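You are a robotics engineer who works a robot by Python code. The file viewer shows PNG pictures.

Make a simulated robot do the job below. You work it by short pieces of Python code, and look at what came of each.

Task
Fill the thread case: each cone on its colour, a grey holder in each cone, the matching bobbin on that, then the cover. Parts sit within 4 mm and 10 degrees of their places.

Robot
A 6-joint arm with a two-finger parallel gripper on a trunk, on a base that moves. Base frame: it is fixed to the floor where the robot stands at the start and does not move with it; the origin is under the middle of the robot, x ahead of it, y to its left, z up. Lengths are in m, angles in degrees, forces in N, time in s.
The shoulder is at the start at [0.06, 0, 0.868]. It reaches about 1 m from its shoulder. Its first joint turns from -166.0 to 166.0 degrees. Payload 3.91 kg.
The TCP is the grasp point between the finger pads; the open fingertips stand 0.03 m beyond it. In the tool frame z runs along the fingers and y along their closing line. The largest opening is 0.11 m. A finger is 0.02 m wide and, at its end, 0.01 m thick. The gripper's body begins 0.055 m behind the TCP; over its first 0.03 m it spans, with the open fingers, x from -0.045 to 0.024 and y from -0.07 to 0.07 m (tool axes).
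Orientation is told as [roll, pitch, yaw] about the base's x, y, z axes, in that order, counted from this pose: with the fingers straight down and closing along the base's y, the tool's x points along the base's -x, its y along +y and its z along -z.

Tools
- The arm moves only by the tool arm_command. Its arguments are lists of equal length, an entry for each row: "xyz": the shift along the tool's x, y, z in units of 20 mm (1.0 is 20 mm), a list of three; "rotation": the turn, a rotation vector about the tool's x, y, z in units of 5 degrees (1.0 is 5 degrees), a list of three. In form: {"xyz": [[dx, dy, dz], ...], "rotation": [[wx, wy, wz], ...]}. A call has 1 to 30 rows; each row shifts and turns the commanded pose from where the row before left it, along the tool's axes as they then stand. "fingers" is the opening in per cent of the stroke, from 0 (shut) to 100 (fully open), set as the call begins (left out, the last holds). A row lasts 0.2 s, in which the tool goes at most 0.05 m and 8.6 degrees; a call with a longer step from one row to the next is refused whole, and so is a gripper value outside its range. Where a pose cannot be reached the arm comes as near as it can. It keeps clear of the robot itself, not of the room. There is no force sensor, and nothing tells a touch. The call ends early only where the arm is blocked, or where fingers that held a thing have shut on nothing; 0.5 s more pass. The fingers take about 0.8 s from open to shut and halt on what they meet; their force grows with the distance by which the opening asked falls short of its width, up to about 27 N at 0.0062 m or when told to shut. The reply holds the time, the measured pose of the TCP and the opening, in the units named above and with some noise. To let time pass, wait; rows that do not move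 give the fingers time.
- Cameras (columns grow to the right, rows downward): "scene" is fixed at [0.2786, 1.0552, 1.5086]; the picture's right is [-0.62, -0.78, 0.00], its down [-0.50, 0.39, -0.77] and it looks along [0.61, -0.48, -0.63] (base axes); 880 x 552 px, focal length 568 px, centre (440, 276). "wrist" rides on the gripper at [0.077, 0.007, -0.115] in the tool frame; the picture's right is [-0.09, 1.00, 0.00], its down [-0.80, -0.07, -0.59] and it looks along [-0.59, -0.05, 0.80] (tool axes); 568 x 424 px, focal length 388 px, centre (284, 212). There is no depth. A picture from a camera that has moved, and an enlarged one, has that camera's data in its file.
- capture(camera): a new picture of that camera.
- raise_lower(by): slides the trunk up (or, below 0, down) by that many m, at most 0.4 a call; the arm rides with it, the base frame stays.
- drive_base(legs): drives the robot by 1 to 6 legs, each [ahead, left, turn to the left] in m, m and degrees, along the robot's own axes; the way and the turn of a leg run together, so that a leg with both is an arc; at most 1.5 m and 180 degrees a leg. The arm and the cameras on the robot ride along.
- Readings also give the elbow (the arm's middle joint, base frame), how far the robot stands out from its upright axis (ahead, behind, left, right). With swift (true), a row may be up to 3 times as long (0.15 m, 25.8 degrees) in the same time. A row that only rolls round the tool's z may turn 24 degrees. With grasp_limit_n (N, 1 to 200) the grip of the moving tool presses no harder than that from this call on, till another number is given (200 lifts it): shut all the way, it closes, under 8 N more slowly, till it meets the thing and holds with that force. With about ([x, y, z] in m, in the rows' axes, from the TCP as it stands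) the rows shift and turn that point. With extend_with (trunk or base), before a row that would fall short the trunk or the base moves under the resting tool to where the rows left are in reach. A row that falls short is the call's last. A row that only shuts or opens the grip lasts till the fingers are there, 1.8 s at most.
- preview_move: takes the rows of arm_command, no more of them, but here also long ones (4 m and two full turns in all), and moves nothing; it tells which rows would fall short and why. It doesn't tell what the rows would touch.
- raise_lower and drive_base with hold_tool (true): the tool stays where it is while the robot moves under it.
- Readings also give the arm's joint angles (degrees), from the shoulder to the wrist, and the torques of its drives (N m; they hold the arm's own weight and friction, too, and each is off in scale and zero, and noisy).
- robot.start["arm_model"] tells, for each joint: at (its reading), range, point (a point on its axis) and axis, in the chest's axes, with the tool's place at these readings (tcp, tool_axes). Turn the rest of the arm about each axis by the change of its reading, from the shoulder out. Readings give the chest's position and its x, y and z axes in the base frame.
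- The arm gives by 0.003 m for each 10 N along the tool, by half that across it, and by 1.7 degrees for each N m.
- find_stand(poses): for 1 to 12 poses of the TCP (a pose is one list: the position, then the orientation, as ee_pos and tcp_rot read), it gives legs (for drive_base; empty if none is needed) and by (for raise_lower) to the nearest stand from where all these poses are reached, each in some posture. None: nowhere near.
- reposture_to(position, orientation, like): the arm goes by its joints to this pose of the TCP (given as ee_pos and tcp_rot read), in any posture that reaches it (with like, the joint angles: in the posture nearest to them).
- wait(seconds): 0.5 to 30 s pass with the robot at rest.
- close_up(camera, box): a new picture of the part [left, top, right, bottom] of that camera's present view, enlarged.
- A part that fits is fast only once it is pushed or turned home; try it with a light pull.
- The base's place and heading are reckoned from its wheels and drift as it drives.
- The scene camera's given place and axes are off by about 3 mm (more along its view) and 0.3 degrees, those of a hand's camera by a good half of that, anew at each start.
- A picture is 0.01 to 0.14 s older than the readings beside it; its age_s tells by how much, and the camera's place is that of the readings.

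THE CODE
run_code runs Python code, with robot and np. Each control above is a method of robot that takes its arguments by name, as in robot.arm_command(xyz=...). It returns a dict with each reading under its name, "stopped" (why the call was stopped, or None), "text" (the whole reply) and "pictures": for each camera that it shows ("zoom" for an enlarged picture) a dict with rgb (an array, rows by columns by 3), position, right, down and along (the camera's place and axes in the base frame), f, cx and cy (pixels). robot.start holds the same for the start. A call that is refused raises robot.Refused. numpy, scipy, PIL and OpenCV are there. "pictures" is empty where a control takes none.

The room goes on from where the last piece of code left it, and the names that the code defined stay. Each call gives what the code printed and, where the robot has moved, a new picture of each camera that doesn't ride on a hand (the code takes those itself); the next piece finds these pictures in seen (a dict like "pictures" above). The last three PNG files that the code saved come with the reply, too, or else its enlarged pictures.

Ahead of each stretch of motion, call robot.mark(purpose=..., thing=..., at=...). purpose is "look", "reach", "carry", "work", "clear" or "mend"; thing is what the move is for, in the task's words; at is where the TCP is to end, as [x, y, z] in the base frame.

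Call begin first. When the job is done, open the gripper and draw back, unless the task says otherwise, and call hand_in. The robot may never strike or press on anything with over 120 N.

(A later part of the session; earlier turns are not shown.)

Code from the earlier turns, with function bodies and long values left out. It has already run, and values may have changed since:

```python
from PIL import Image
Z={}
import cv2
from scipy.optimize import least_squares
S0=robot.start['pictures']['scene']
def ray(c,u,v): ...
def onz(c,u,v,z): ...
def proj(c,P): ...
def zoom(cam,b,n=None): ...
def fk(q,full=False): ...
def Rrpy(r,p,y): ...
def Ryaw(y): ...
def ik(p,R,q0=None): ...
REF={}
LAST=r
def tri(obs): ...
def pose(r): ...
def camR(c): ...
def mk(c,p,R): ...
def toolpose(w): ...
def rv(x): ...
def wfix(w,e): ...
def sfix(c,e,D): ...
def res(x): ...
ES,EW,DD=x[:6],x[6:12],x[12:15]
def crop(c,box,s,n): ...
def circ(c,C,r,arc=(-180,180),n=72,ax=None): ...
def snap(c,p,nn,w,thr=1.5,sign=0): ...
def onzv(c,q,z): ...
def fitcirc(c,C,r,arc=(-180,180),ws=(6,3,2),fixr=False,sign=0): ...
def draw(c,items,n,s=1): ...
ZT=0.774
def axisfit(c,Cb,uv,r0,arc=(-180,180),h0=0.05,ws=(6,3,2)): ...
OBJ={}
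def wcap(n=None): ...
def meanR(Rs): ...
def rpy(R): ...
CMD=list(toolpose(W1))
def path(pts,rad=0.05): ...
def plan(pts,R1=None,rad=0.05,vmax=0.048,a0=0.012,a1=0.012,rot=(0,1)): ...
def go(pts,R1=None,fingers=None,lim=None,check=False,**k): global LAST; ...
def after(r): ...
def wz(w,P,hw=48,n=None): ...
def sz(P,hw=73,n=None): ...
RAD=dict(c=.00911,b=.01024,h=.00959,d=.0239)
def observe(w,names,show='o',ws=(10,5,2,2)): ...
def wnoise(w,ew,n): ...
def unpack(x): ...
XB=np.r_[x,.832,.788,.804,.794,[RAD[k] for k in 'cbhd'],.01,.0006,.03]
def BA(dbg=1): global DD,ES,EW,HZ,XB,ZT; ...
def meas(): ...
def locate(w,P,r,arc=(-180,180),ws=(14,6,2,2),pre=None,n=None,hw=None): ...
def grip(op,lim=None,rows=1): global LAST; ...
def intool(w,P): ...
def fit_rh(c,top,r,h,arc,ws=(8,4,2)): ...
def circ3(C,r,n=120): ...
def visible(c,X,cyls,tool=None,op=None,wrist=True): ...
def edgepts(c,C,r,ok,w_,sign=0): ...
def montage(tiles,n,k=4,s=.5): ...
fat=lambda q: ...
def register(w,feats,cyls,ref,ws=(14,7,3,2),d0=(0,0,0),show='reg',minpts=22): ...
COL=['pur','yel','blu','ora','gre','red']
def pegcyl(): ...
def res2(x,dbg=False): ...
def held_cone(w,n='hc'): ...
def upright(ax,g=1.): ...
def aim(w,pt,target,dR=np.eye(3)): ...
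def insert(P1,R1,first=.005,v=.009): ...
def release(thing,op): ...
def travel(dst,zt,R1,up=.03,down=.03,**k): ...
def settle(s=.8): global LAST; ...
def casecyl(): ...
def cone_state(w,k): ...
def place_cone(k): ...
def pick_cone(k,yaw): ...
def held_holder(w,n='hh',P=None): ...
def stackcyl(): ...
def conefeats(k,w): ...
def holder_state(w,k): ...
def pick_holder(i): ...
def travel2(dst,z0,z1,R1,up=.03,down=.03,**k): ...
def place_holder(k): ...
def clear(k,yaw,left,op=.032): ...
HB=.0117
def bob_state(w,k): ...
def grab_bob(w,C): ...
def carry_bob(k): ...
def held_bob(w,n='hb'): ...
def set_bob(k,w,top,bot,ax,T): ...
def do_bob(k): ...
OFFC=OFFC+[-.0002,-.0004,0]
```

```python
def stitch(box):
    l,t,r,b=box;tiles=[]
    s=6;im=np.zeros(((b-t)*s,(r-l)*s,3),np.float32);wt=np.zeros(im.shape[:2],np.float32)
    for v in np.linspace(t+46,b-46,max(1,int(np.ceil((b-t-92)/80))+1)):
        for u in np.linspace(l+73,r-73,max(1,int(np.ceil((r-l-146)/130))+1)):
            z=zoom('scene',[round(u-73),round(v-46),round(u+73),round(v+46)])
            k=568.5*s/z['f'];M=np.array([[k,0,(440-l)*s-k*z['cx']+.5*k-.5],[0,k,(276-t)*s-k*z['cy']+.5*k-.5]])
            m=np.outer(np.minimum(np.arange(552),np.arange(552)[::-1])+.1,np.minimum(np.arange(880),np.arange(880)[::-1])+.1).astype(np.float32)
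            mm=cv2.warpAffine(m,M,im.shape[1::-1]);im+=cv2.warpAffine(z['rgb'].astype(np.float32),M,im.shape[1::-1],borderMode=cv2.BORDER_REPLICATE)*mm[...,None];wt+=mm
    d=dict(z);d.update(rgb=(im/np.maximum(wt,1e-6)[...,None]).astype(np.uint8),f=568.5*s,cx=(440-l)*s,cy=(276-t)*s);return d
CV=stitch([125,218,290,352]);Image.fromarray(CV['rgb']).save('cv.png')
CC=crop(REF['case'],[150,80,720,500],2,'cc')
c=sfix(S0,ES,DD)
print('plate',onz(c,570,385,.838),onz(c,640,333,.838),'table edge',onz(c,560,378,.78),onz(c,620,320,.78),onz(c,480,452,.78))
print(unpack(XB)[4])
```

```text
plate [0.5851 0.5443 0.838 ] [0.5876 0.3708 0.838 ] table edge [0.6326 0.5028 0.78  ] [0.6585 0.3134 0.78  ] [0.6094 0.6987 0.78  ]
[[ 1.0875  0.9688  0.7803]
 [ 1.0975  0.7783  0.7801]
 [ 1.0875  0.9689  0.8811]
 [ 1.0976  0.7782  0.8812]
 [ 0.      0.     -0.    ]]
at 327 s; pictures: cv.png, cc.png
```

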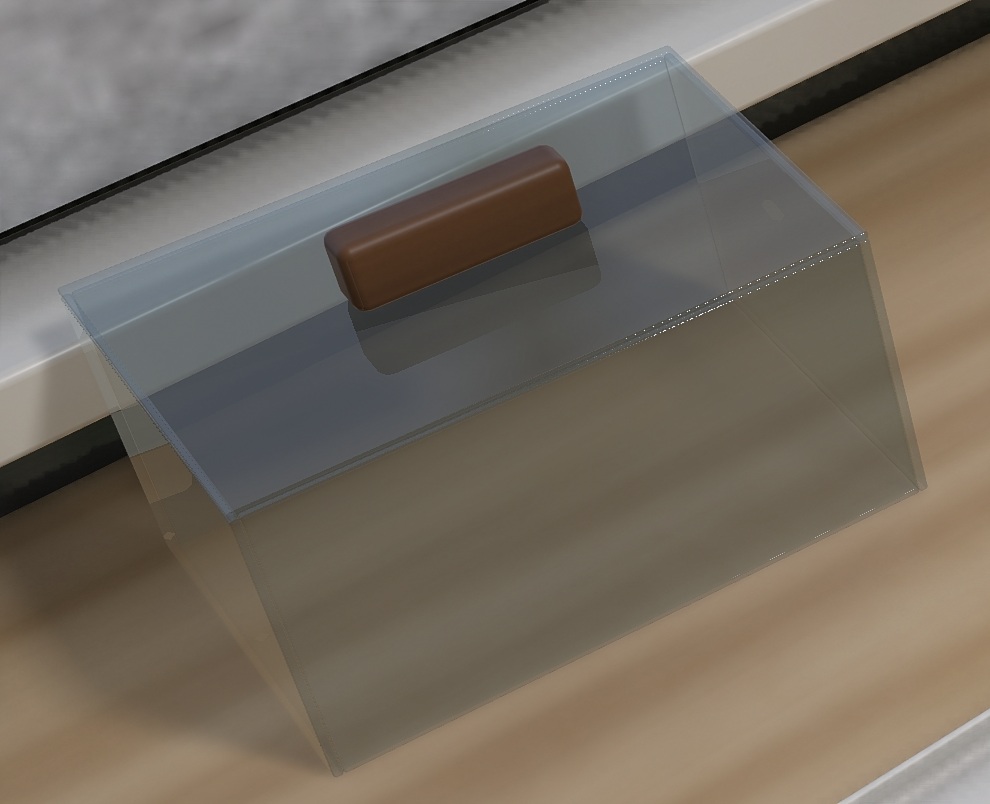

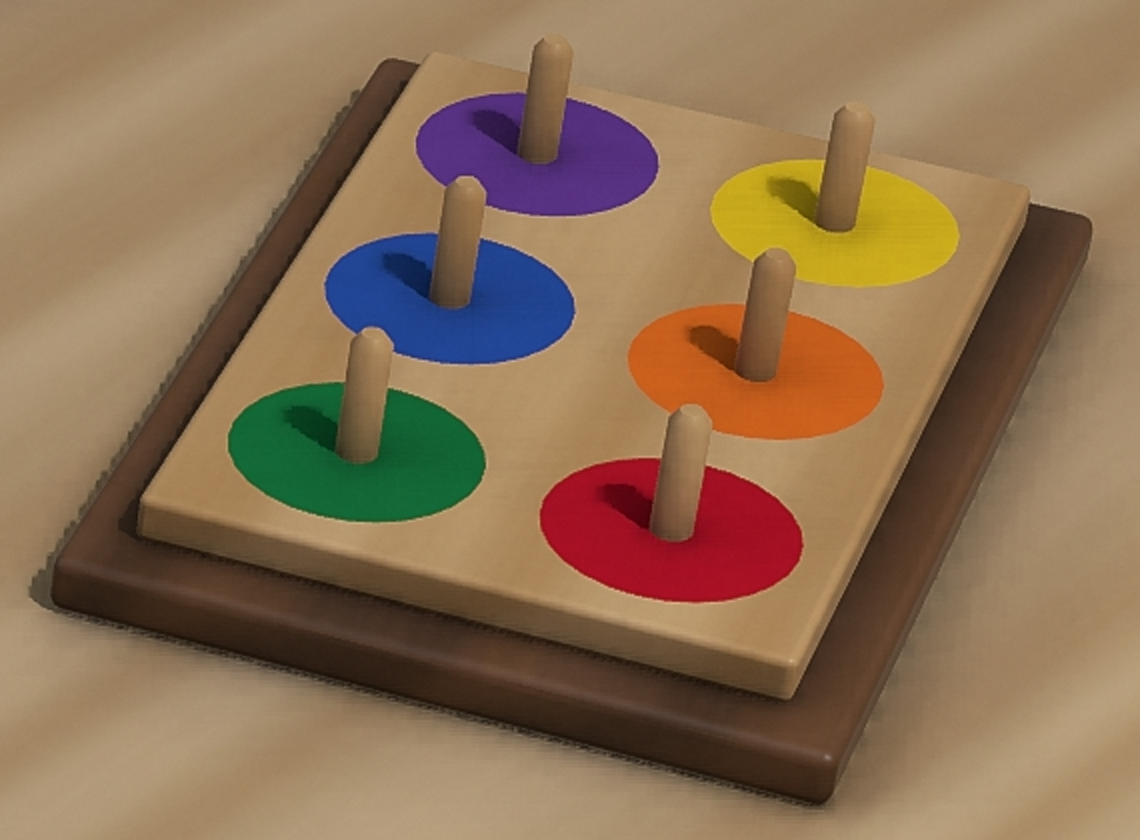

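```python
def box(x):
    cx,cy,z0,yaw,L,Wd,H=x;R=rv([0,0,yaw])
    return np.array([[cx,cy,z0]+R@[a*L/2,b*Wd/2,h*H] for h in (0,1) for a,b in ((1,1),(-1,1),(-1,-1),(1,-1))])
def linepts(c,A,B,n=40,t=(.06,.94)):
    p=proj(c,A+np.outer(np.linspace(*t,n),B-A));d=p[-1]-p[0];d/=np.linalg.norm(d);return p,np.tile([d[1],-d[0]],(n,1))
def linedist(c,A,B,q):
    a,b=proj(c,A),proj(c,B);d=(b-a)/np.linalg.norm(b-a);return (q-a)@[d[1],-d[0]]
c=sfix(CV,ES,DD)
cor={0:(336,778),1:(928,489),4:(229,516),5:(868,233),6:(669,45),7:(57,290)}
s=least_squares(lambda x:np.concatenate([proj(c,box([x[0],x[1],ZT,*x[2:]])[i])-p for i,p in cor.items()]),[1.155,.877,np.radians(93),.19,.13,.1],x_scale=.001)
print(s.x,np.degrees(s.x[2]),s.fun.round(1));COV=np.r_[s.x[:2],ZT,s.x[2:]]
print('inner corner',onz(c,668,53,ZT+COV[6])-box(COV)[6],onz(c,72,291,ZT+COV[6])-box(COV)[7])
ED=[(0,1),(1,2),(2,3),(3,0),(4,5),(5,6),(6,7),(7,4),(0,4),(1,5),(2,6),(3,7)]
def wire(c,B,n=25): return [linepts(c,B[i],B[j],n,(0,1))[0] for i,j in ED]
HND=np.r_[COV[:2],ZT+COV[6],COV[3],.07,.014,.024]
draw(CV,fat(np.concatenate(wire(c,box(COV))+wire(c,box(HND),12))),'cv')
CEN=np.mean([OBJ['d_'+k] for k in COL],0);dv=OBJ['d_gre']+OBJ['d_red']-OBJ['d_pur']-OBJ['d_yel'];YC=np.arctan2(dv[1],dv[0]);print(CEN,np.degrees(YC))
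c=sfix(CC,ES,DD);Rc=rv([0,0,YC])
for uv in [(138,501),(797,667),(1032,187),(431,51)]: print('plinth',Rc.T@(onz(c,*uv,CEN[2])-CEN))
for h in (.008,.009,.01): print(h,Rc.T@(onz(c,793,702,CEN[2]-h)-CEN),[Rc.T@(onz(c,*uv,CEN[2]-h)-CEN) for uv in [(52,566),(835,765),(1096,216),(385,55)]])
```

```text
[1.1571 0.8774 1.6238 0.1915 0.1316 0.1023] 93.0379560694378 [ 0.6  0.6  0.4 -1.  -1.2  0.7 -0.3 -0.2 -0.5  0.4  1.  -0.7]
inner corner [-0.004   0.0019  0.    ] [-0.0034 -0.003   0.    ]
[0.9639 0.115  0.8008] 116.02963589819576
plinth [ 0.0937 -0.0615  0.    ]
plinth [0.0934 0.0623 0.    ]
plinth [-0.0903  0.0619  0.    ]
plinth [-0.0901 -0.061   0.    ]
0.008 [ 0.0927  0.0627 -0.008 ] [array([ 0.1095, -0.072 , -0.008 ]), array([ 0.1086,  0.0744, -0.008 ]), array([-0.0987,  0.0742, -0.008 ]), array([-0.0983, -0.0722, -0.008 ])]
0.009 [ 0.0912  0.0625 -0.009 ] [array([ 0.108 , -0.0724, -0.009 ]), array([ 0.1071,  0.0742, -0.009 ]), array([-0.1004,  0.074 , -0.009 ]), array([-0.1001, -0.0726, -0.009 ])]
0.01 [ 0.0898  0.0623 -0.01  ] [array([ 0.1066, -0.0729, -0.01  ]), array([ 0.1057,  0.074 , -0.01  ]), array([-0.1022,  0.0738, -0.01  ]), array([-0.1018, -0.0731, -0.01  ])]
at 327 s; pictures: cv.png
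```

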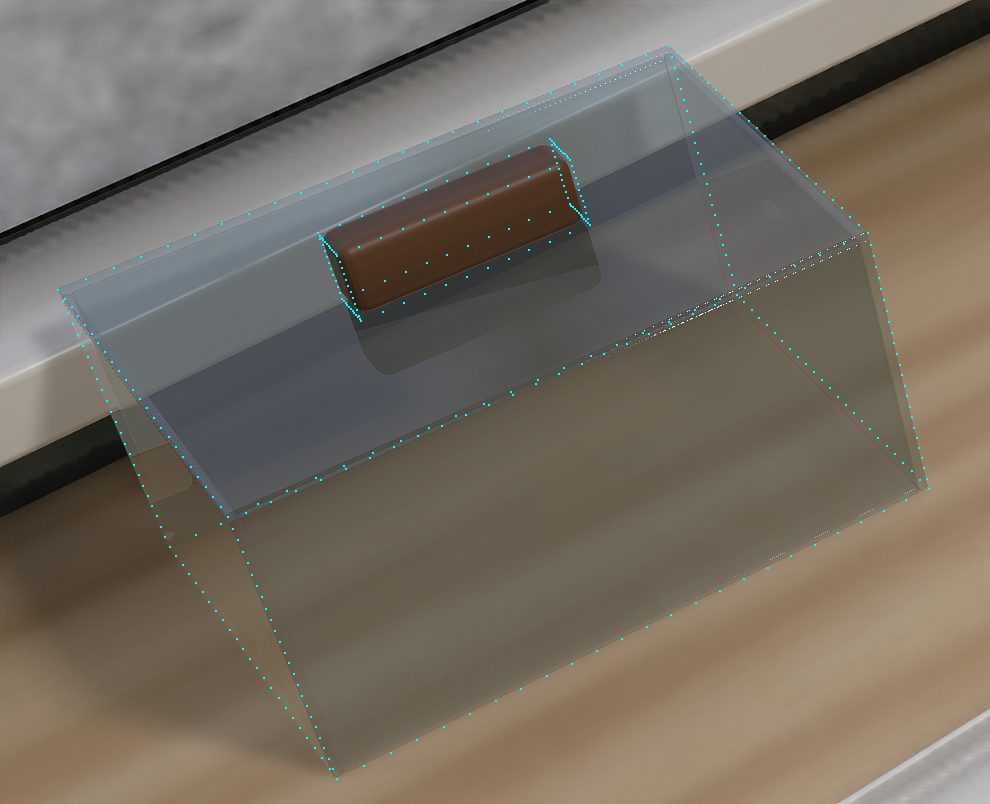

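```python
release('red bobbin',.04)
DRV=np.array([-.025,.18,0]);GZ=ZT+COV[6]+.034
hov=np.r_[COV[:2],.98];RCOV=Rrpy(0,-.2,np.degrees(COV[3])-180)
pts=[np.r_[CMD[0][:2],.975],hov-DRV]
go(pts,RCOV,check=True,rad=[(.04,.08)],rot=(.12,.95))
robot.mark(purpose='reach',thing='cover',at=[COV[0],COV[1],GZ])
go(pts,RCOV,rad=[(.04,.08)],rot=(.12,.95))
b0=np.array(LAST['robot x, y, heading']);ch0=np.array(LAST['chest axes']).T
LAST=robot.drive_base(legs=[[DRV[0],DRV[1],0]]);print(LAST['text'])
b1=np.array(LAST['robot x, y, heading']);ch1=np.array(LAST['chest axes']).T
dR=rv([0,0,np.arctan2(ch1[1,0],ch1[0,0])-np.arctan2(ch0[1,0],ch0[0,0])])
CMD[:]=[dR@(CMD[0]-np.r_[b0[:2],0])+np.r_[b1[:2],0],dR@CMD[1]]
w=after(LAST)
cw=wfix(w,EW);draw(w,[np.concatenate(wire(cw,box(COV),60)+wire(cw,box(HND),30))],'w',2)
sz(CEN+[0,0,.04],n='s')
```

```text
t 327.6 cmd [0.9068 0.1549 0.9012] ee-cmd [ 3.2  2.  -1.1] cam-cmd [ 2.1  2.4 -0.9] rot [-0.1, 0.2, 0.0] [-0.17  0.1  -0.03] open 0.0401 
every row is in reach 25
t 333.6 cmd [1.1821 0.6974 0.98  ] ee-cmd [-0.6  2.9 -2.2] cam-cmd [-0.7  3.  -3.5] rot [-0.4, -0.1, -86.5] [ -0.51  -0.4  -86.63] open 0.0401 
time_s: 335.4
ee_pos: [1.1584, 0.8742, 0.9775]
tcp_rot: [-0.4, -0.1, -86.6]
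opening: 0.0401
joint angles: [-28.4, 70.9, 0.0, 14.5, -0.1, 95.0, 114.8]
joint torques: [-0.14, -23.91, 0.1, -14.6, -1.42, -0.19, -0.24]
elbow: [0.8061, 0.7591, 1.2052]
trunk travel left (down, up): [-0.433, 0.107]
robot x, y, heading: [0.4004, 0.5789, -0.4]
stands out: [0.812, 0.28, 0.407, 0.28]
chest position: [0.4062, 0.5778, 1.0178]
chest axes: [[1.0, -0.0039, -0.002], [0.0039, 1.0, -0.0014], [0.002, 0.0014, 1.0]]
t 335.4 cmd [1.1571 0.8731 0.98  ] ee-cmd [ 1.3  1.1 -2.5] cam-cmd [ 0.4  1.  -3.2] rot [-0.4, -0.1, -86.6] [ -0.49  -0.44 -86.67] open 0.0401
at 335 s; pictures: scene, w.png, s.png
```

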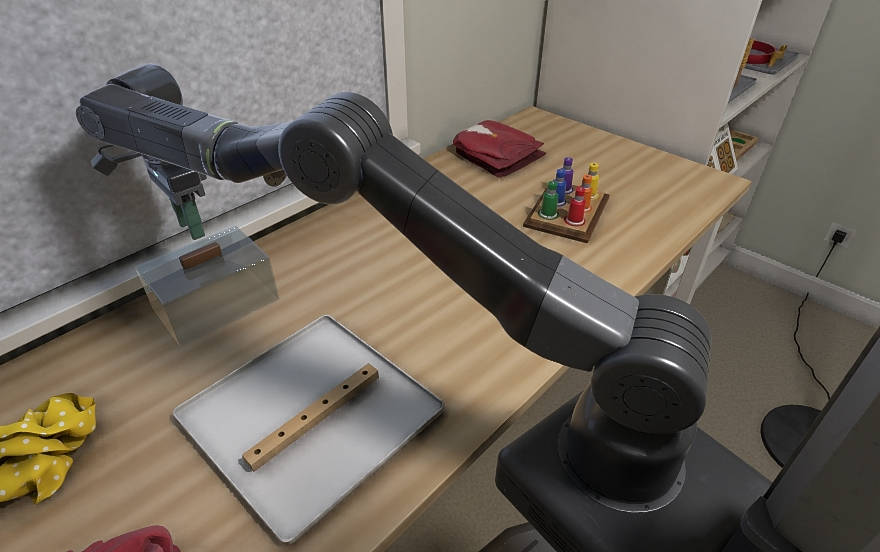

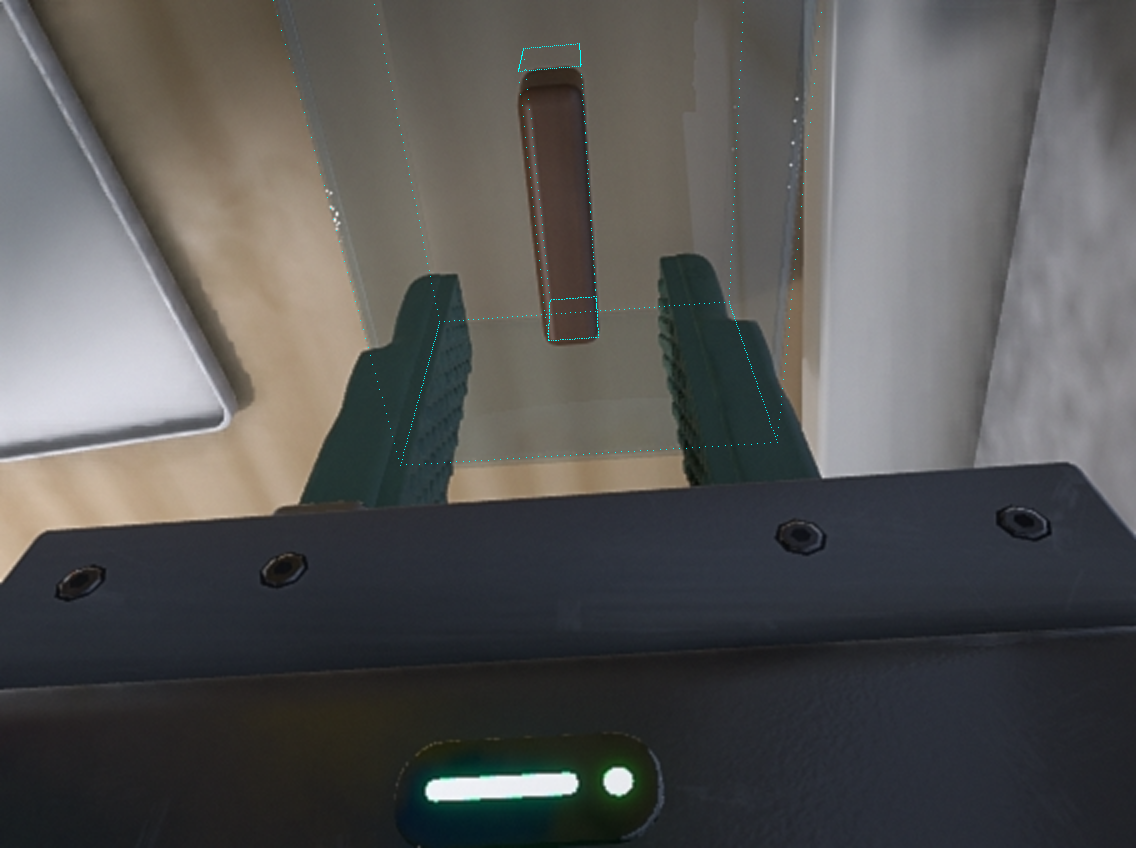

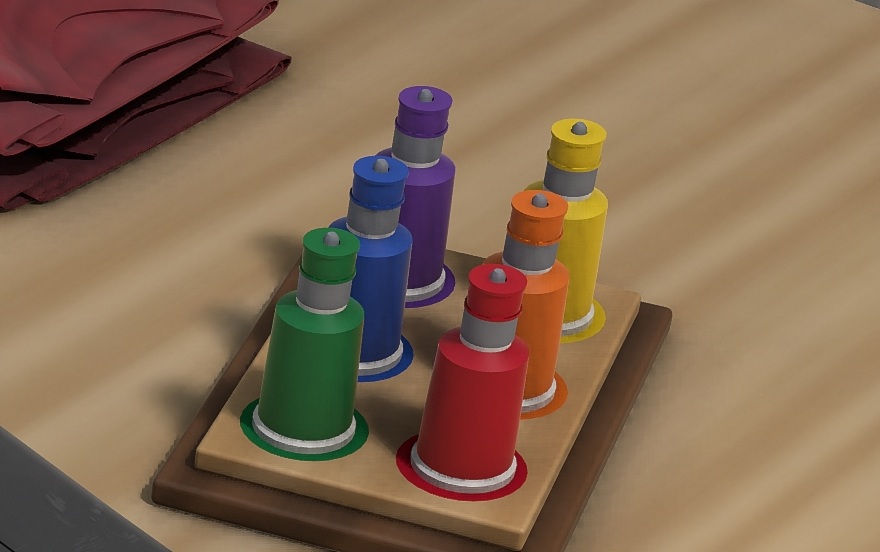

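```python
SFULL=Z['s'];c=sfix(SFULL,ES,DD)
for k in COL:
    P=OBJ['t_'+k];C2,_,_,e2=fitcirc(c,P-[0,0,.00606],.016,[(-110,110)],ws=(3,2,2),fixr=True);OBJ['t_'+k]=np.r_[C2[:2],P[2]]
    C1,r,q,e=fitcirc(c,OBJ['p_'+k]+[0,0,HB],RAD['b'],ws=(4,2,2),fixr=True);OBJ['q_'+k]=C1
    C3,_,_,e3=fitcirc(c,OBJ['d_'+k],RAD['d'],[(-100,100)],ws=(3,2,2),fixr=True)
    print(k,'cone',((C2-OBJ['d_'+k])*1e3).round(1),'bobbin',((C1-OBJ['d_'+k])*1e3).round(1),e,'disc',((C3-OBJ['d_'+k])*1e3).round(2),e3)
def wstitch(bx,s=3):
    l,t,r,b=bx;hw=round(284/s);hh=round(212/s)
    im=np.zeros(((b-t)*s,(r-l)*s,3),np.float32);wt=np.zeros(im.shape[:2],np.float32)
    for v in np.linspace(t+hh,b-hh,max(1,int(np.ceil((b-t-2*hh)/(1.6*hh)))+1)):
        for u in np.linspace(l+hw,r-hw,max(1,int(np.ceil((r-l-2*hw)/(1.6*hw)))+1)):
            z=zoom('wrist',[round(u)-hw,round(v)-hh,round(u)+hw,round(v)+hh])
            k=388.5*s/z['f'];M=np.array([[k,0,(284-l)*s-k*z['cx']+.5*k-.5],[0,k,(212-t)*s-k*z['cy']+.5*k-.5]])
            m=np.outer(np.minimum(np.arange(424),np.arange(424)[::-1])+.1,np.minimum(np.arange(568),np.arange(568)[::-1])+.1).astype(np.float32)
            mm=cv2.warpAffine(m,M,im.shape[1::-1]);im+=cv2.warpAffine(z['rgb'].astype(np.float32),M,im.shape[1::-1],borderMode=cv2.BORDER_REPLICATE)*mm[...,None];wt+=mm
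    d=dict(z);d.update(rgb=np.clip(1.5*im/np.maximum(wt,1e-6)[...,None],0,255).astype(np.uint8),f=388.5*s,cx=(284-l)*s,cy=(212-t)*s);return d
WH=wstitch([110,0,440,250],4);Image.fromarray(WH['rgb']).save('wh.png');WHw=w
```

```text
pur cone [-0.4 -0.3 49.9] bobbin [-0.4 -1.1 78.7] (67, 0.18) disc [-0.14 -0.02  0.  ] (19, 0.06)
yel cone [-0.1 -0.2 49.9] bobbin [-0.1 -0.5 78.7] (72, 0.15) disc [-0.18 -0.17  0.  ] (26, 0.37)
blu cone [-0.4 -0.5 49.9] bobbin [-1.1 -0.2 78.7] (66, 0.21) disc [-0.1  -0.03  0.  ] (19, 0.22)
ora cone [-0.2 -0.1 49.9] bobbin [-0.8 -0.3 78.7] (67, 0.27) disc [-0.17 -0.16  0.  ] (22, 0.27)
gre cone [ 0.2  0.2 49.9] bobbin [-0.2 -0.1 78.7] (65, 0.22) disc [-0.07  0.07  0.  ] (40, 0.18)
red cone [-0.1 -0.6 49.9] bobbin [-0.4 -1.1 78.7] (67, 0.21) disc [-0.05  0.07  0.  ] (40, 0.21)
at 335 s; pictures: wh.png
```

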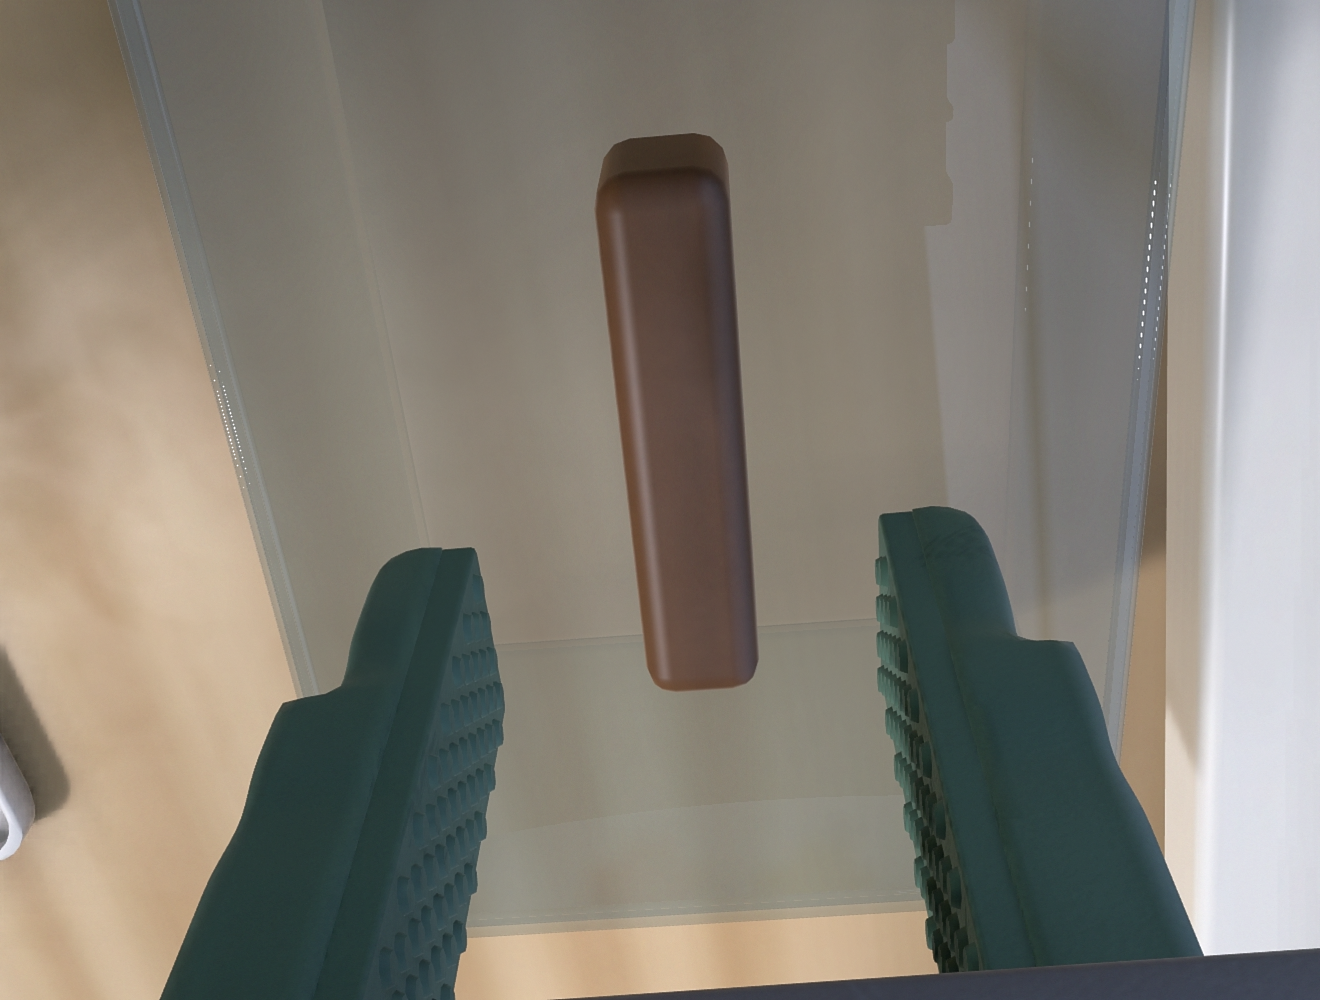

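```python
def covpts(pose6,dims):
    L,Wd,H,hl,hw,hh,rr=dims;R=rv([pose6[3],pose6[4],0])@rv([0,0,pose6[5]])
    B=box([0,0,-H,0,L,Wd,H]);Hn=box([0,0,rr,0,hl-2*rr,hw-2*rr,hh-2*rr])
    return pose6[:3]+np.r_[B,Hn]@R.T      # origin: middle of the lid's top face
def edgeres(c,PP,i,j,q,rr):
    A,B=PP[i],PP[j];q=np.atleast_2d(np.array(q,float))
    d=c['along']+np.outer((q[:,0]-c['cx'])/c['f'],c['right'])+np.outer((q[:,1]-c['cy'])/c['f'],c['down'])
    n=np.cross(d,B-A);n/=np.linalg.norm(n,axis=1)[:,None];dist=n@(c['position']-A)
    if i>=8:
        sg=np.sign(n@(A-PP[8:].mean(0)));return dist*sg-rr
    return dist
cw=wfix(WH,EW);cs=sfix(CV,ES,DD)
WE=[(4,5,[(107,0),(297,695)]),(6,7,[(1194,0),(1122,750)]),(5,6,[(470,937),(922,911)]),(1,2,[(500,652),(875,626)]),
    (12,13,[(596,215),(647,660)]),(14,15,[(729,180),(758,655)]),(8,11,[(630,138),(695,133)]),(13,14,[(672,691),(738,687)])]
SE=[(14,15,[(335,226),(538,146)]),(8,9,[(370,309),(578,222)]),(11,15,[(324,245),(348,298)]),(9,13,[(568,167),(582,212)])]
def rs(x):
    ps=np.r_[x[0],x[1],ZT+x[11],0,0,x[2]];pw=x[3:9];dims=x[9:16]
    Ps,Pw=covpts(ps,dims),covpts(pw,dims)
    r=[(proj(cs,Ps[i])-p)/1. for i,p in cor.items()]+[edgeres(cs,Ps,i,j,q,dims[6])/.0003 for i,j,q in SE]+[edgeres(cw,Pw,i,j,q,dims[6])/.0002 for i,j,q in WE]
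    return np.concatenate(r+[pw[3:5]/.002,[(dims[6]-.003)/.001]])
s=least_squares(rs,np.r_[COV[:2],COV[3],COV[:2],ZT+COV[6],0,0,COV[3],COV[4:7],.07,.014,.024,.003],x_scale=.001)
print(s.x,s.fun.round(1));DIM=s.x[9:16];PS=np.r_[s.x[0],s.x[1],ZT+s.x[11],0,0,s.x[2]];PW=s.x[3:9]
print('diff',(PW-PS)*1e3,np.degrees(PW[5]),intool(WHw,PW[:3]))
```

```text
[ 1.1569  0.8774  1.6237  1.1568  0.8733  0.8813 -0.0001  0.0001  1.6241  0.1914  0.1312  0.1026  0.0698  0.0157  0.0254  0.0054] [ 0.7  0.7  0.5 -0.8 -1.4 -0.1 -0.4 -0.9 -0.1  0.2  1.2 -0.9  1.1 -1.2 -1.2 -0.6  1.5 -2.3 -0.   0.3  0.1  0.1 -1.2  0.4 -0.4  0.7 -0.2 -0.1 -0.  -0.1  1.
 -0.1  0.3 -0.1 -0.1  0.3 -0.1  0.1  2.4]
diff [-0.0967 -4.1098 -1.6186 -0.1412  0.1451  0.3211] 93.05167000562015 [-0.04  0.05 95.49]
at 335 s; pictures: none, as the robot has not moved
```

```python
p,R=toolpose(WHw);Rm=meanR([pose(LAST)[1],R])
dR=Ryaw(np.degrees(PW[5])-180)@Rm.T
w=go([CMD[0]+PW[:3]+[0,0,.0345]-p],dR@CMD[1],a1=.007,rot=(0,.6))
A=zoom('wrist',[110,0,440,246],'a')
w=grip(0,200)
WG=wstitch([40,0,520,260],3);Image.fromarray(WG['rgb']).save('wg.png');WGw=w
sz(PS[:3],hw=95,n='s');print(LAST['text'])
```

```text
t 337.1 cmd [1.1564 0.8723 0.919 ] ee-cmd [ 1.5  0.6 -1.9] cam-cmd [ 0.6  0.4 -2.5] rot [-0.1, 0.0, -86.7] [ -0.23  -0.12 -86.7 ] open 0.0401 
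t 337.8 cmd [1.1564 0.8723 0.919 ] ee-cmd [ 0.6  1.9 -3.1] cam-cmd [ 1.   1.1 -3. ] rot [-0.4, -0.1, -87.2] [ -0.26  -0.23 -87.2 ] open 0.0156 
time_s: 337.8
ee_pos: [1.157, 0.8742, 0.9159]
tcp_rot: [-0.4, -0.1, -87.2]
opening: 0.0156
joint angles: [-28.3, 72.4, 0.0, 21.2, 0.1, 86.6, 115.2]
joint torques: [-0.44, -24.34, 0.13, -13.83, -1.45, -0.39, -0.24]
elbow: [0.81, 0.7634, 1.1935]
joints allow a turn about the tool's z of: [50.0, -280.0]
trunk travel left (down, up): [-0.433, 0.107]
robot x, y, heading: [0.4004, 0.5791, -0.4]
stands out: [0.811, 0.28, 0.405, 0.28]
chest position: [0.4061, 0.5777, 1.0178]
chest axes: [[1.0, -0.0041, -0.0019], [0.0041, 1.0, -0.0012], [0.0019, 0.0012, 1.0]]
at 338 s; pictures: scene, a.png, wg.png, s.png
```

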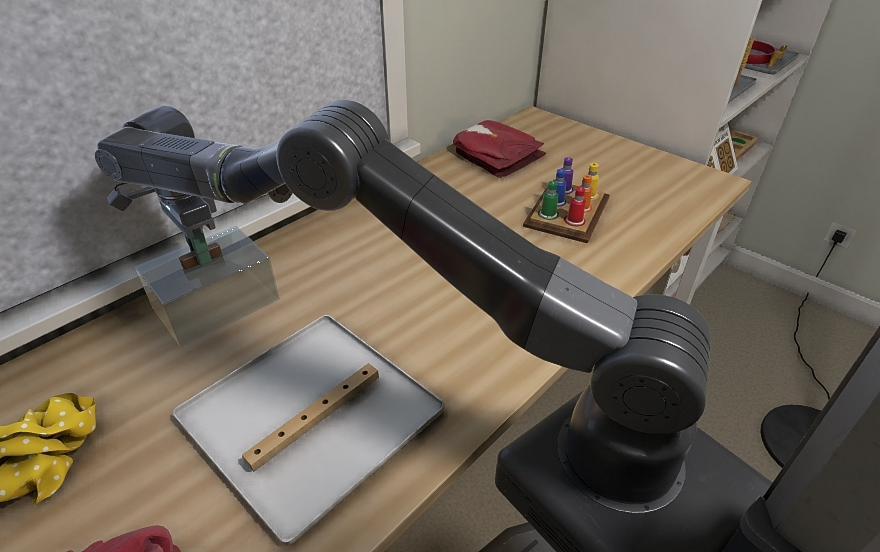

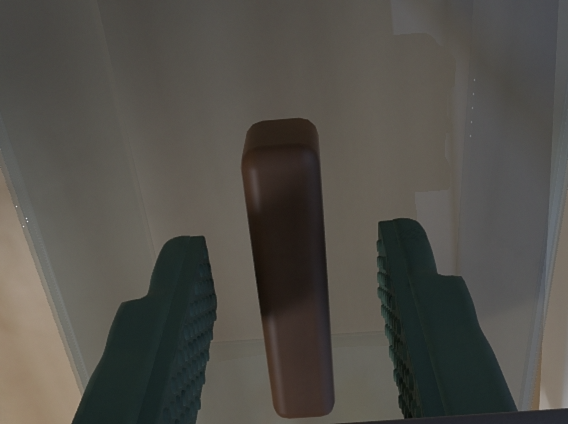

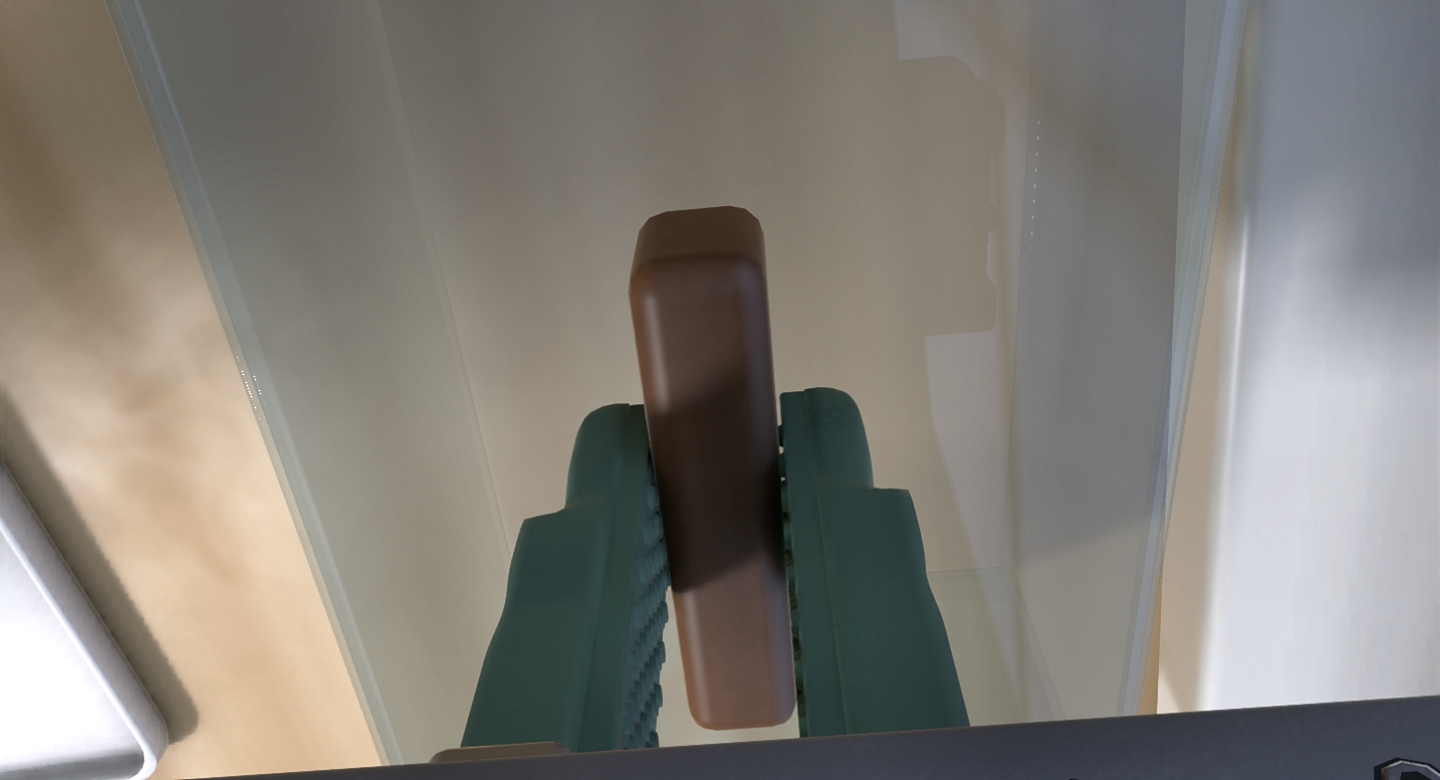

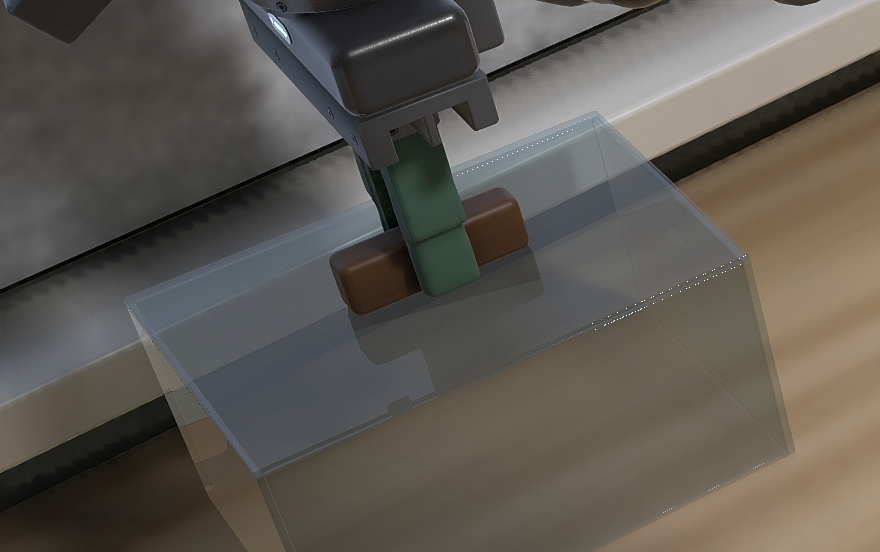

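```python
ZSEAT=CEN[2]-.008+DIM[2]+.0345
cen=CEN+[-.0015,-.005,0]
RC2=Rrpy(0,-.2,np.degrees(YC)-180-.1);print(rpy(CMD[1]))
pts=[np.r_[CMD[0][:2],1.0],np.r_[cen[:2],1.065],np.r_[cen[:2],1.035]]
kw=dict(rad=[(.05,.10),(.08,.03)],rot=(.1,.85),a0=.006,a1=.007,vmax=.045)
go(pts,RC2,check=True,**kw)
robot.mark(purpose='carry',thing='cover',at=[cen[0],cen[1],ZSEAT])
go(pts,RC2,**kw);w=settle(.5)
WK=wstitch([40,0,520,260],3);Image.fromarray(WK['rgb']).save('wk.png');WKw=w
SK=stitch([490,85,660,255]);Image.fromarray(SK['rgb']).save('sk.png');print(LAST['text'])
```

```text
[  0.4422   0.0734 -87.3641]
every row is in reach 26
t 344.1 cmd [0.9624 0.11   1.035 ] ee-cmd [6.9 0.6 0.5] cam-cmd [ 6.3 -0.9 -0.6] rot [-0.6, -0.2, -63.8] [ -0.69  -0.25 -63.93] open 0.0157 
t 344.6 cmd [0.9624 0.11   1.035 ] ee-cmd [7.1 0.4 0.3] cam-cmd [ 6.5 -1.1 -0.7] rot [-0.6, -0.2, -63.8] [ -0.7   -0.23 -63.92] open 0.0157 
time_s: 344.6
ee_pos: [0.9695, 0.1104, 1.0353]
tcp_rot: [-0.6, -0.2, -63.8]
opening: 0.0157
joint angles: [36.8, 55.2, 0.0, 36.8, -0.6, 88.1, 26.8]
joint torques: [-0.1, -22.69, -0.02, -15.18, -1.59, -0.19, -0.25]
elbow: [0.7244, 0.3818, 1.305]
trunk travel left (down, up): [-0.433, 0.107]
robot x, y, heading: [0.4004, 0.5791, -0.4]
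stands out: [0.655, 0.28, 0.28, 0.514]
chest position: [0.4046, 0.5754, 1.0175]
chest axes: [[1.0, -0.0041, -0.0016], [0.0041, 1.0, 0.0017], [0.0016, -0.0017, 1.0]]
at 345 s; pictures: scene, wk.png, sk.png
```

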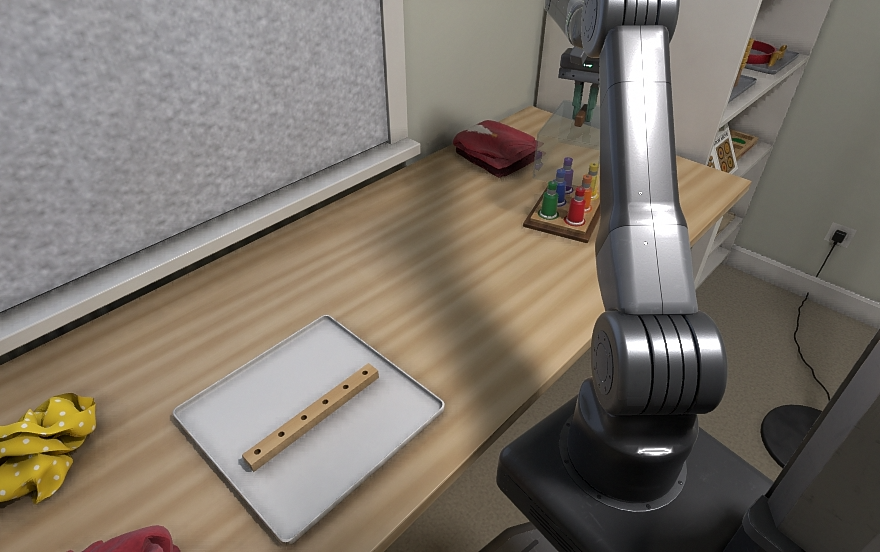

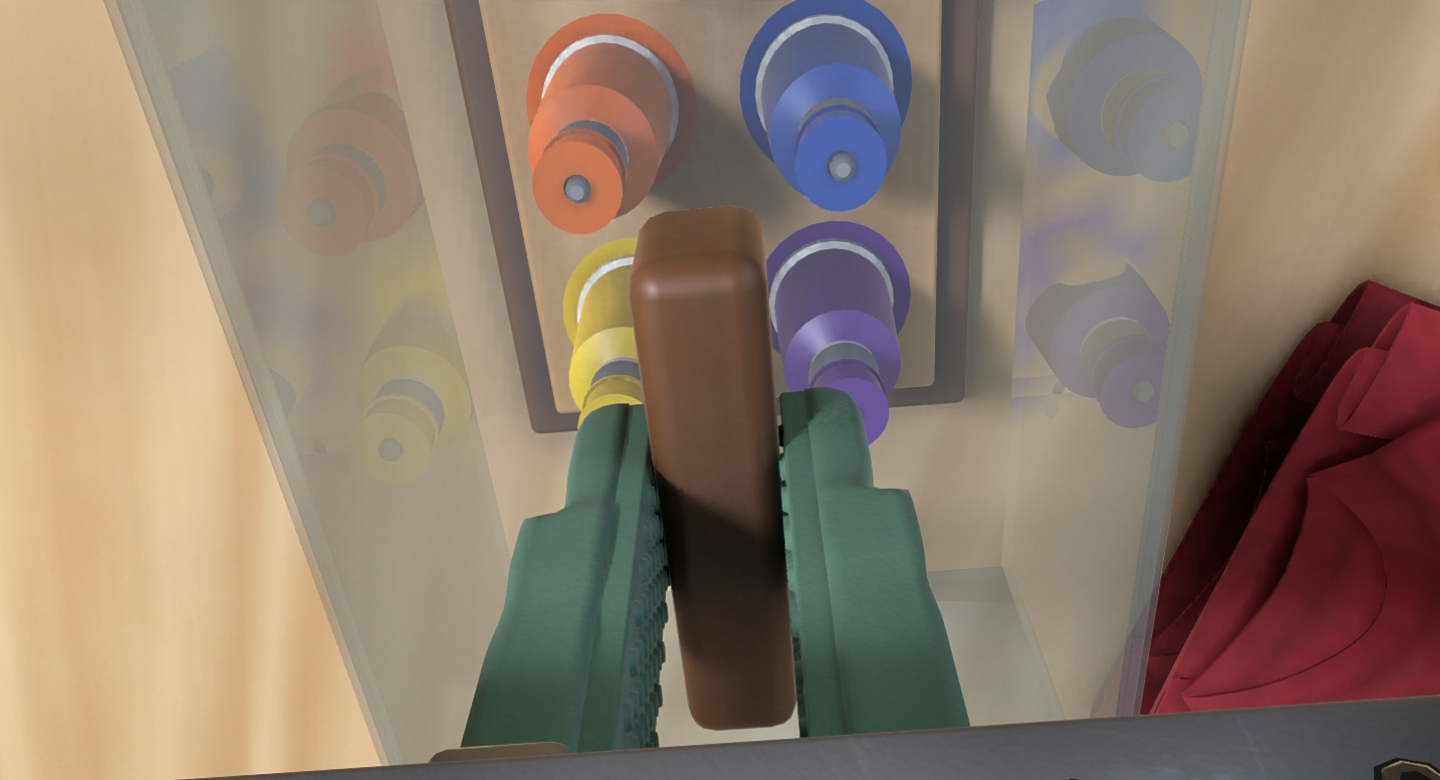

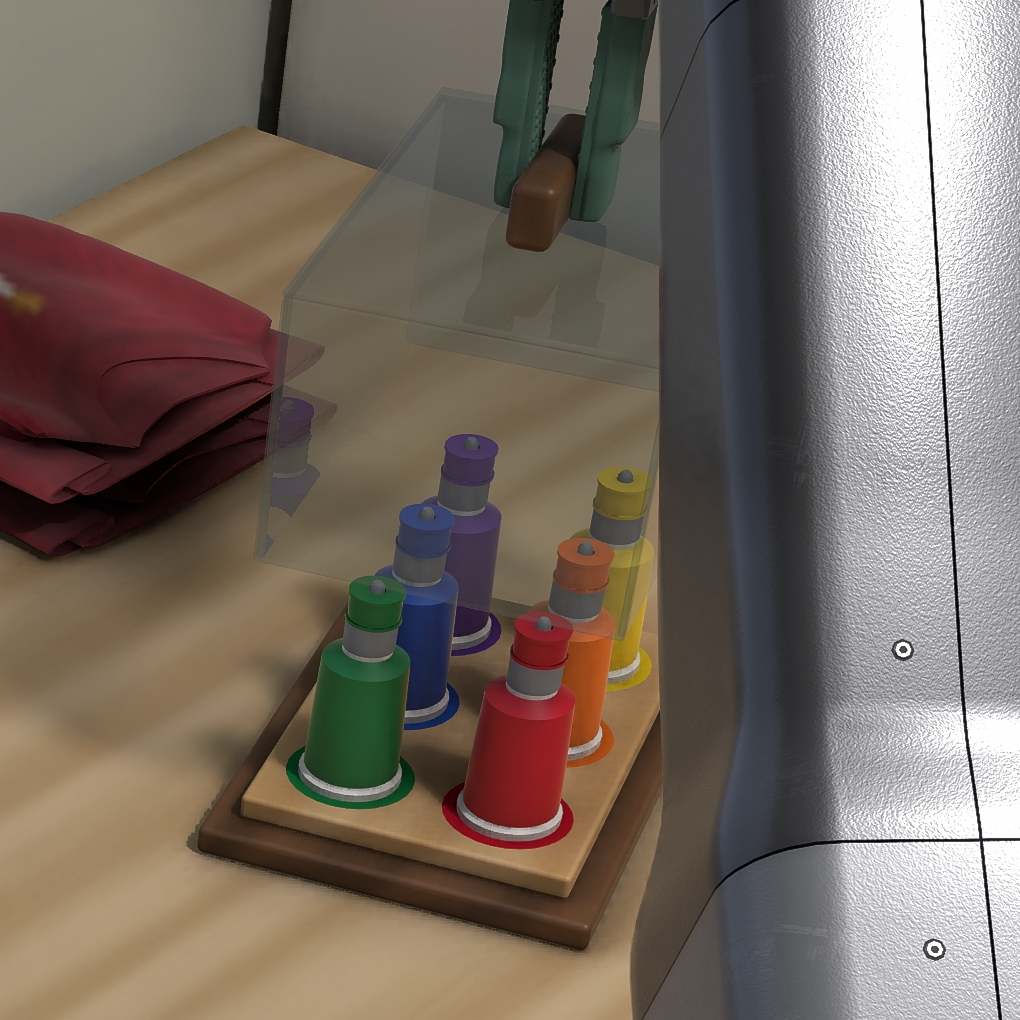

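```python
KE=[(4,5,[(103,0),(385,766)]),(6,7,[(1251,0),(1141,712)]),(12,13,[(629,295),(688,705)]),(14,15,[(765,240),(795,705)]),(8,11,[(668,210),(730,206)]),(13,14,[(715,730),(775,726)])]
KI=[(0,1,[(378,0),(503,545)]),(2,3,[(1033,10),(1002,560)]),(1,2,[(935,571),(1000,567)])]
def snapline(c,q,w_=3,n=24):
    a,b=np.array(q,float);p=a+np.outer(np.linspace(.03,.97,n),b-a);d=(b-a)/np.linalg.norm(b-a)
    return snap(c,p,np.tile([d[1],-d[0]],(n,1)),w_,thr=.8)
pg,Rg=toolpose(WGw)
def cover_pose(w,img):
    cw=wfix(img,EW);p,R=toolpose(w);up=R@Rg.T@[0,0,1];t0=np.array([-up[1],up[0]])
    E=[(i,j,snapline(img,q)) for i,j,q in KE];I=[(i,j,snapline(img,q,2)) for i,j,q in KI]
    def rs(x):
        PP=covpts(x[:6],DIM);PI=covpts(x[:6],DIM-[2*x[6],2*x[6],0,0,0,0,0])
        return [edgeres(cw,PP,i,j,q,DIM[6])/.0002/len(q)**.5 for i,j,q in E]+[edgeres(cw,PI,i,j,q,0)/.0004/len(q)**.5 for i,j,q in I if len(q)]
    s=least_squares(lambda x:np.concatenate(rs(x)+[(x[3:5]-t0)/.003]),np.r_[p-[0,0,.0345],t0,np.radians(rpy(R)[2]+180),.0025],x_scale=.001)
    print(' cover',intool(w,s.x[:3]),'tilt',np.degrees(s.x[3:5]).round(2),np.degrees(t0).round(2),'yaw',np.degrees(s.x[5]).round(2),'wall',round(s.x[6]*1e3,2),[round(float(np.linalg.norm(r)),1) for r in rs(s.x)])
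    return s.x[:6]
def case_pose(w,cp,d0):
    Rk=rv([0,0,cp[5]]);hc=[(cp[:3]+Rk@[t,0,0],.0105,cp[2]-.001,cp[2]+.026) for t in np.linspace(-.03,.03,9)]
    f=[('d_'+j,OBJ['d_'+j],RAD['d']+.00004) for j in COL]+[('q_'+j,OBJ['q_'+j],RAD['b']) for j in COL]+[('s_'+j,OBJ['t_'+j]-[0,0,.00606],.01592) for j in COL]
    return register(w,f,stackcyl()+hc,CEN,ws=(20,10,4,2,2),d0=d0)[0]
cover_pose(WGw,WG)
cp=cover_pose(WKw,WK)
cw=wfix(WK,EW);d0=(onz(cw,577,183,OBJ['q_ora'][2])-OBJ['q_ora']+onz(cw,841,160,OBJ['q_blu'][2])-OBJ['q_blu'])/2;print(d0)
xr=case_pose(WKw,cp,d0)
botc=covpts(cp,DIM)[:4].mean(0);print('offset',(CEN+xr[:3]-botc)*1e3,'dyaw',np.degrees(YC+xr[5]-cp[5]))
def toscene(PP,xr): return (PP-xr[:3]-CEN)@rv(xr[3:])+CEN
cs=sfix(SK,ES,DD);draw(SK,[np.concatenate(wire(cs,toscene(covpts(cp,DIM),xr)[:8],30))],'sk')
print(proj(cs,toscene(covpts(cp,DIM),xr)[:8]).round(0))
```

```text
cover [ 0.41  0.07 34.33] tilt [-0.08  0.03] [-0.  0.] yaw 92.94 wall 2.28 [0.4, 0.9, 0.5, 0.6, 0.1, 0.2, 0.6, 0.4, 0.4]
 cover [ 0.47  0.06 34.17] tilt [-0.26  0.38] [-0.19  0.39] yaw 116.17 wall 2.37 [0.3, 0.4, 0.5, 0.6, 0.3, 0.5, 0.3, 0.5, 0.4]
[-0.0013 -0.0022  0.    ]
 reg [-0.78 -3.64 -0.66 -2.34 -0.07 -1.44] [('d_pur', 59, 66, 0.0), ('d_yel', 39, 39, -0.0), ('d_blu', 35, 53, 0.1), ('d_ora', 76, 83, 0.07), ('q_pur', 29, 29, 0.0), ('q_blu', 117, 120, -0.02), ('q_ora', 119, 119, -0.0), ('s_pur', 54, 55, -0.06), ('s_yel', 27, 27, -0.04), ('s_blu', 80, 82, 0.03), ('s_ora', 67, 67, 0.03)]
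offset [ -4.6006   2.732  -97.3905] dyaw -0.2252584478637146
[[622. 642.]
 [743. 406.]
 [408. 341.]
 [254. 561.]
 [675. 365.]
 [797. 147.]
 [442.  88.]
 [284. 290.]]
at 345 s; pictures: reg.png, sk.png
```

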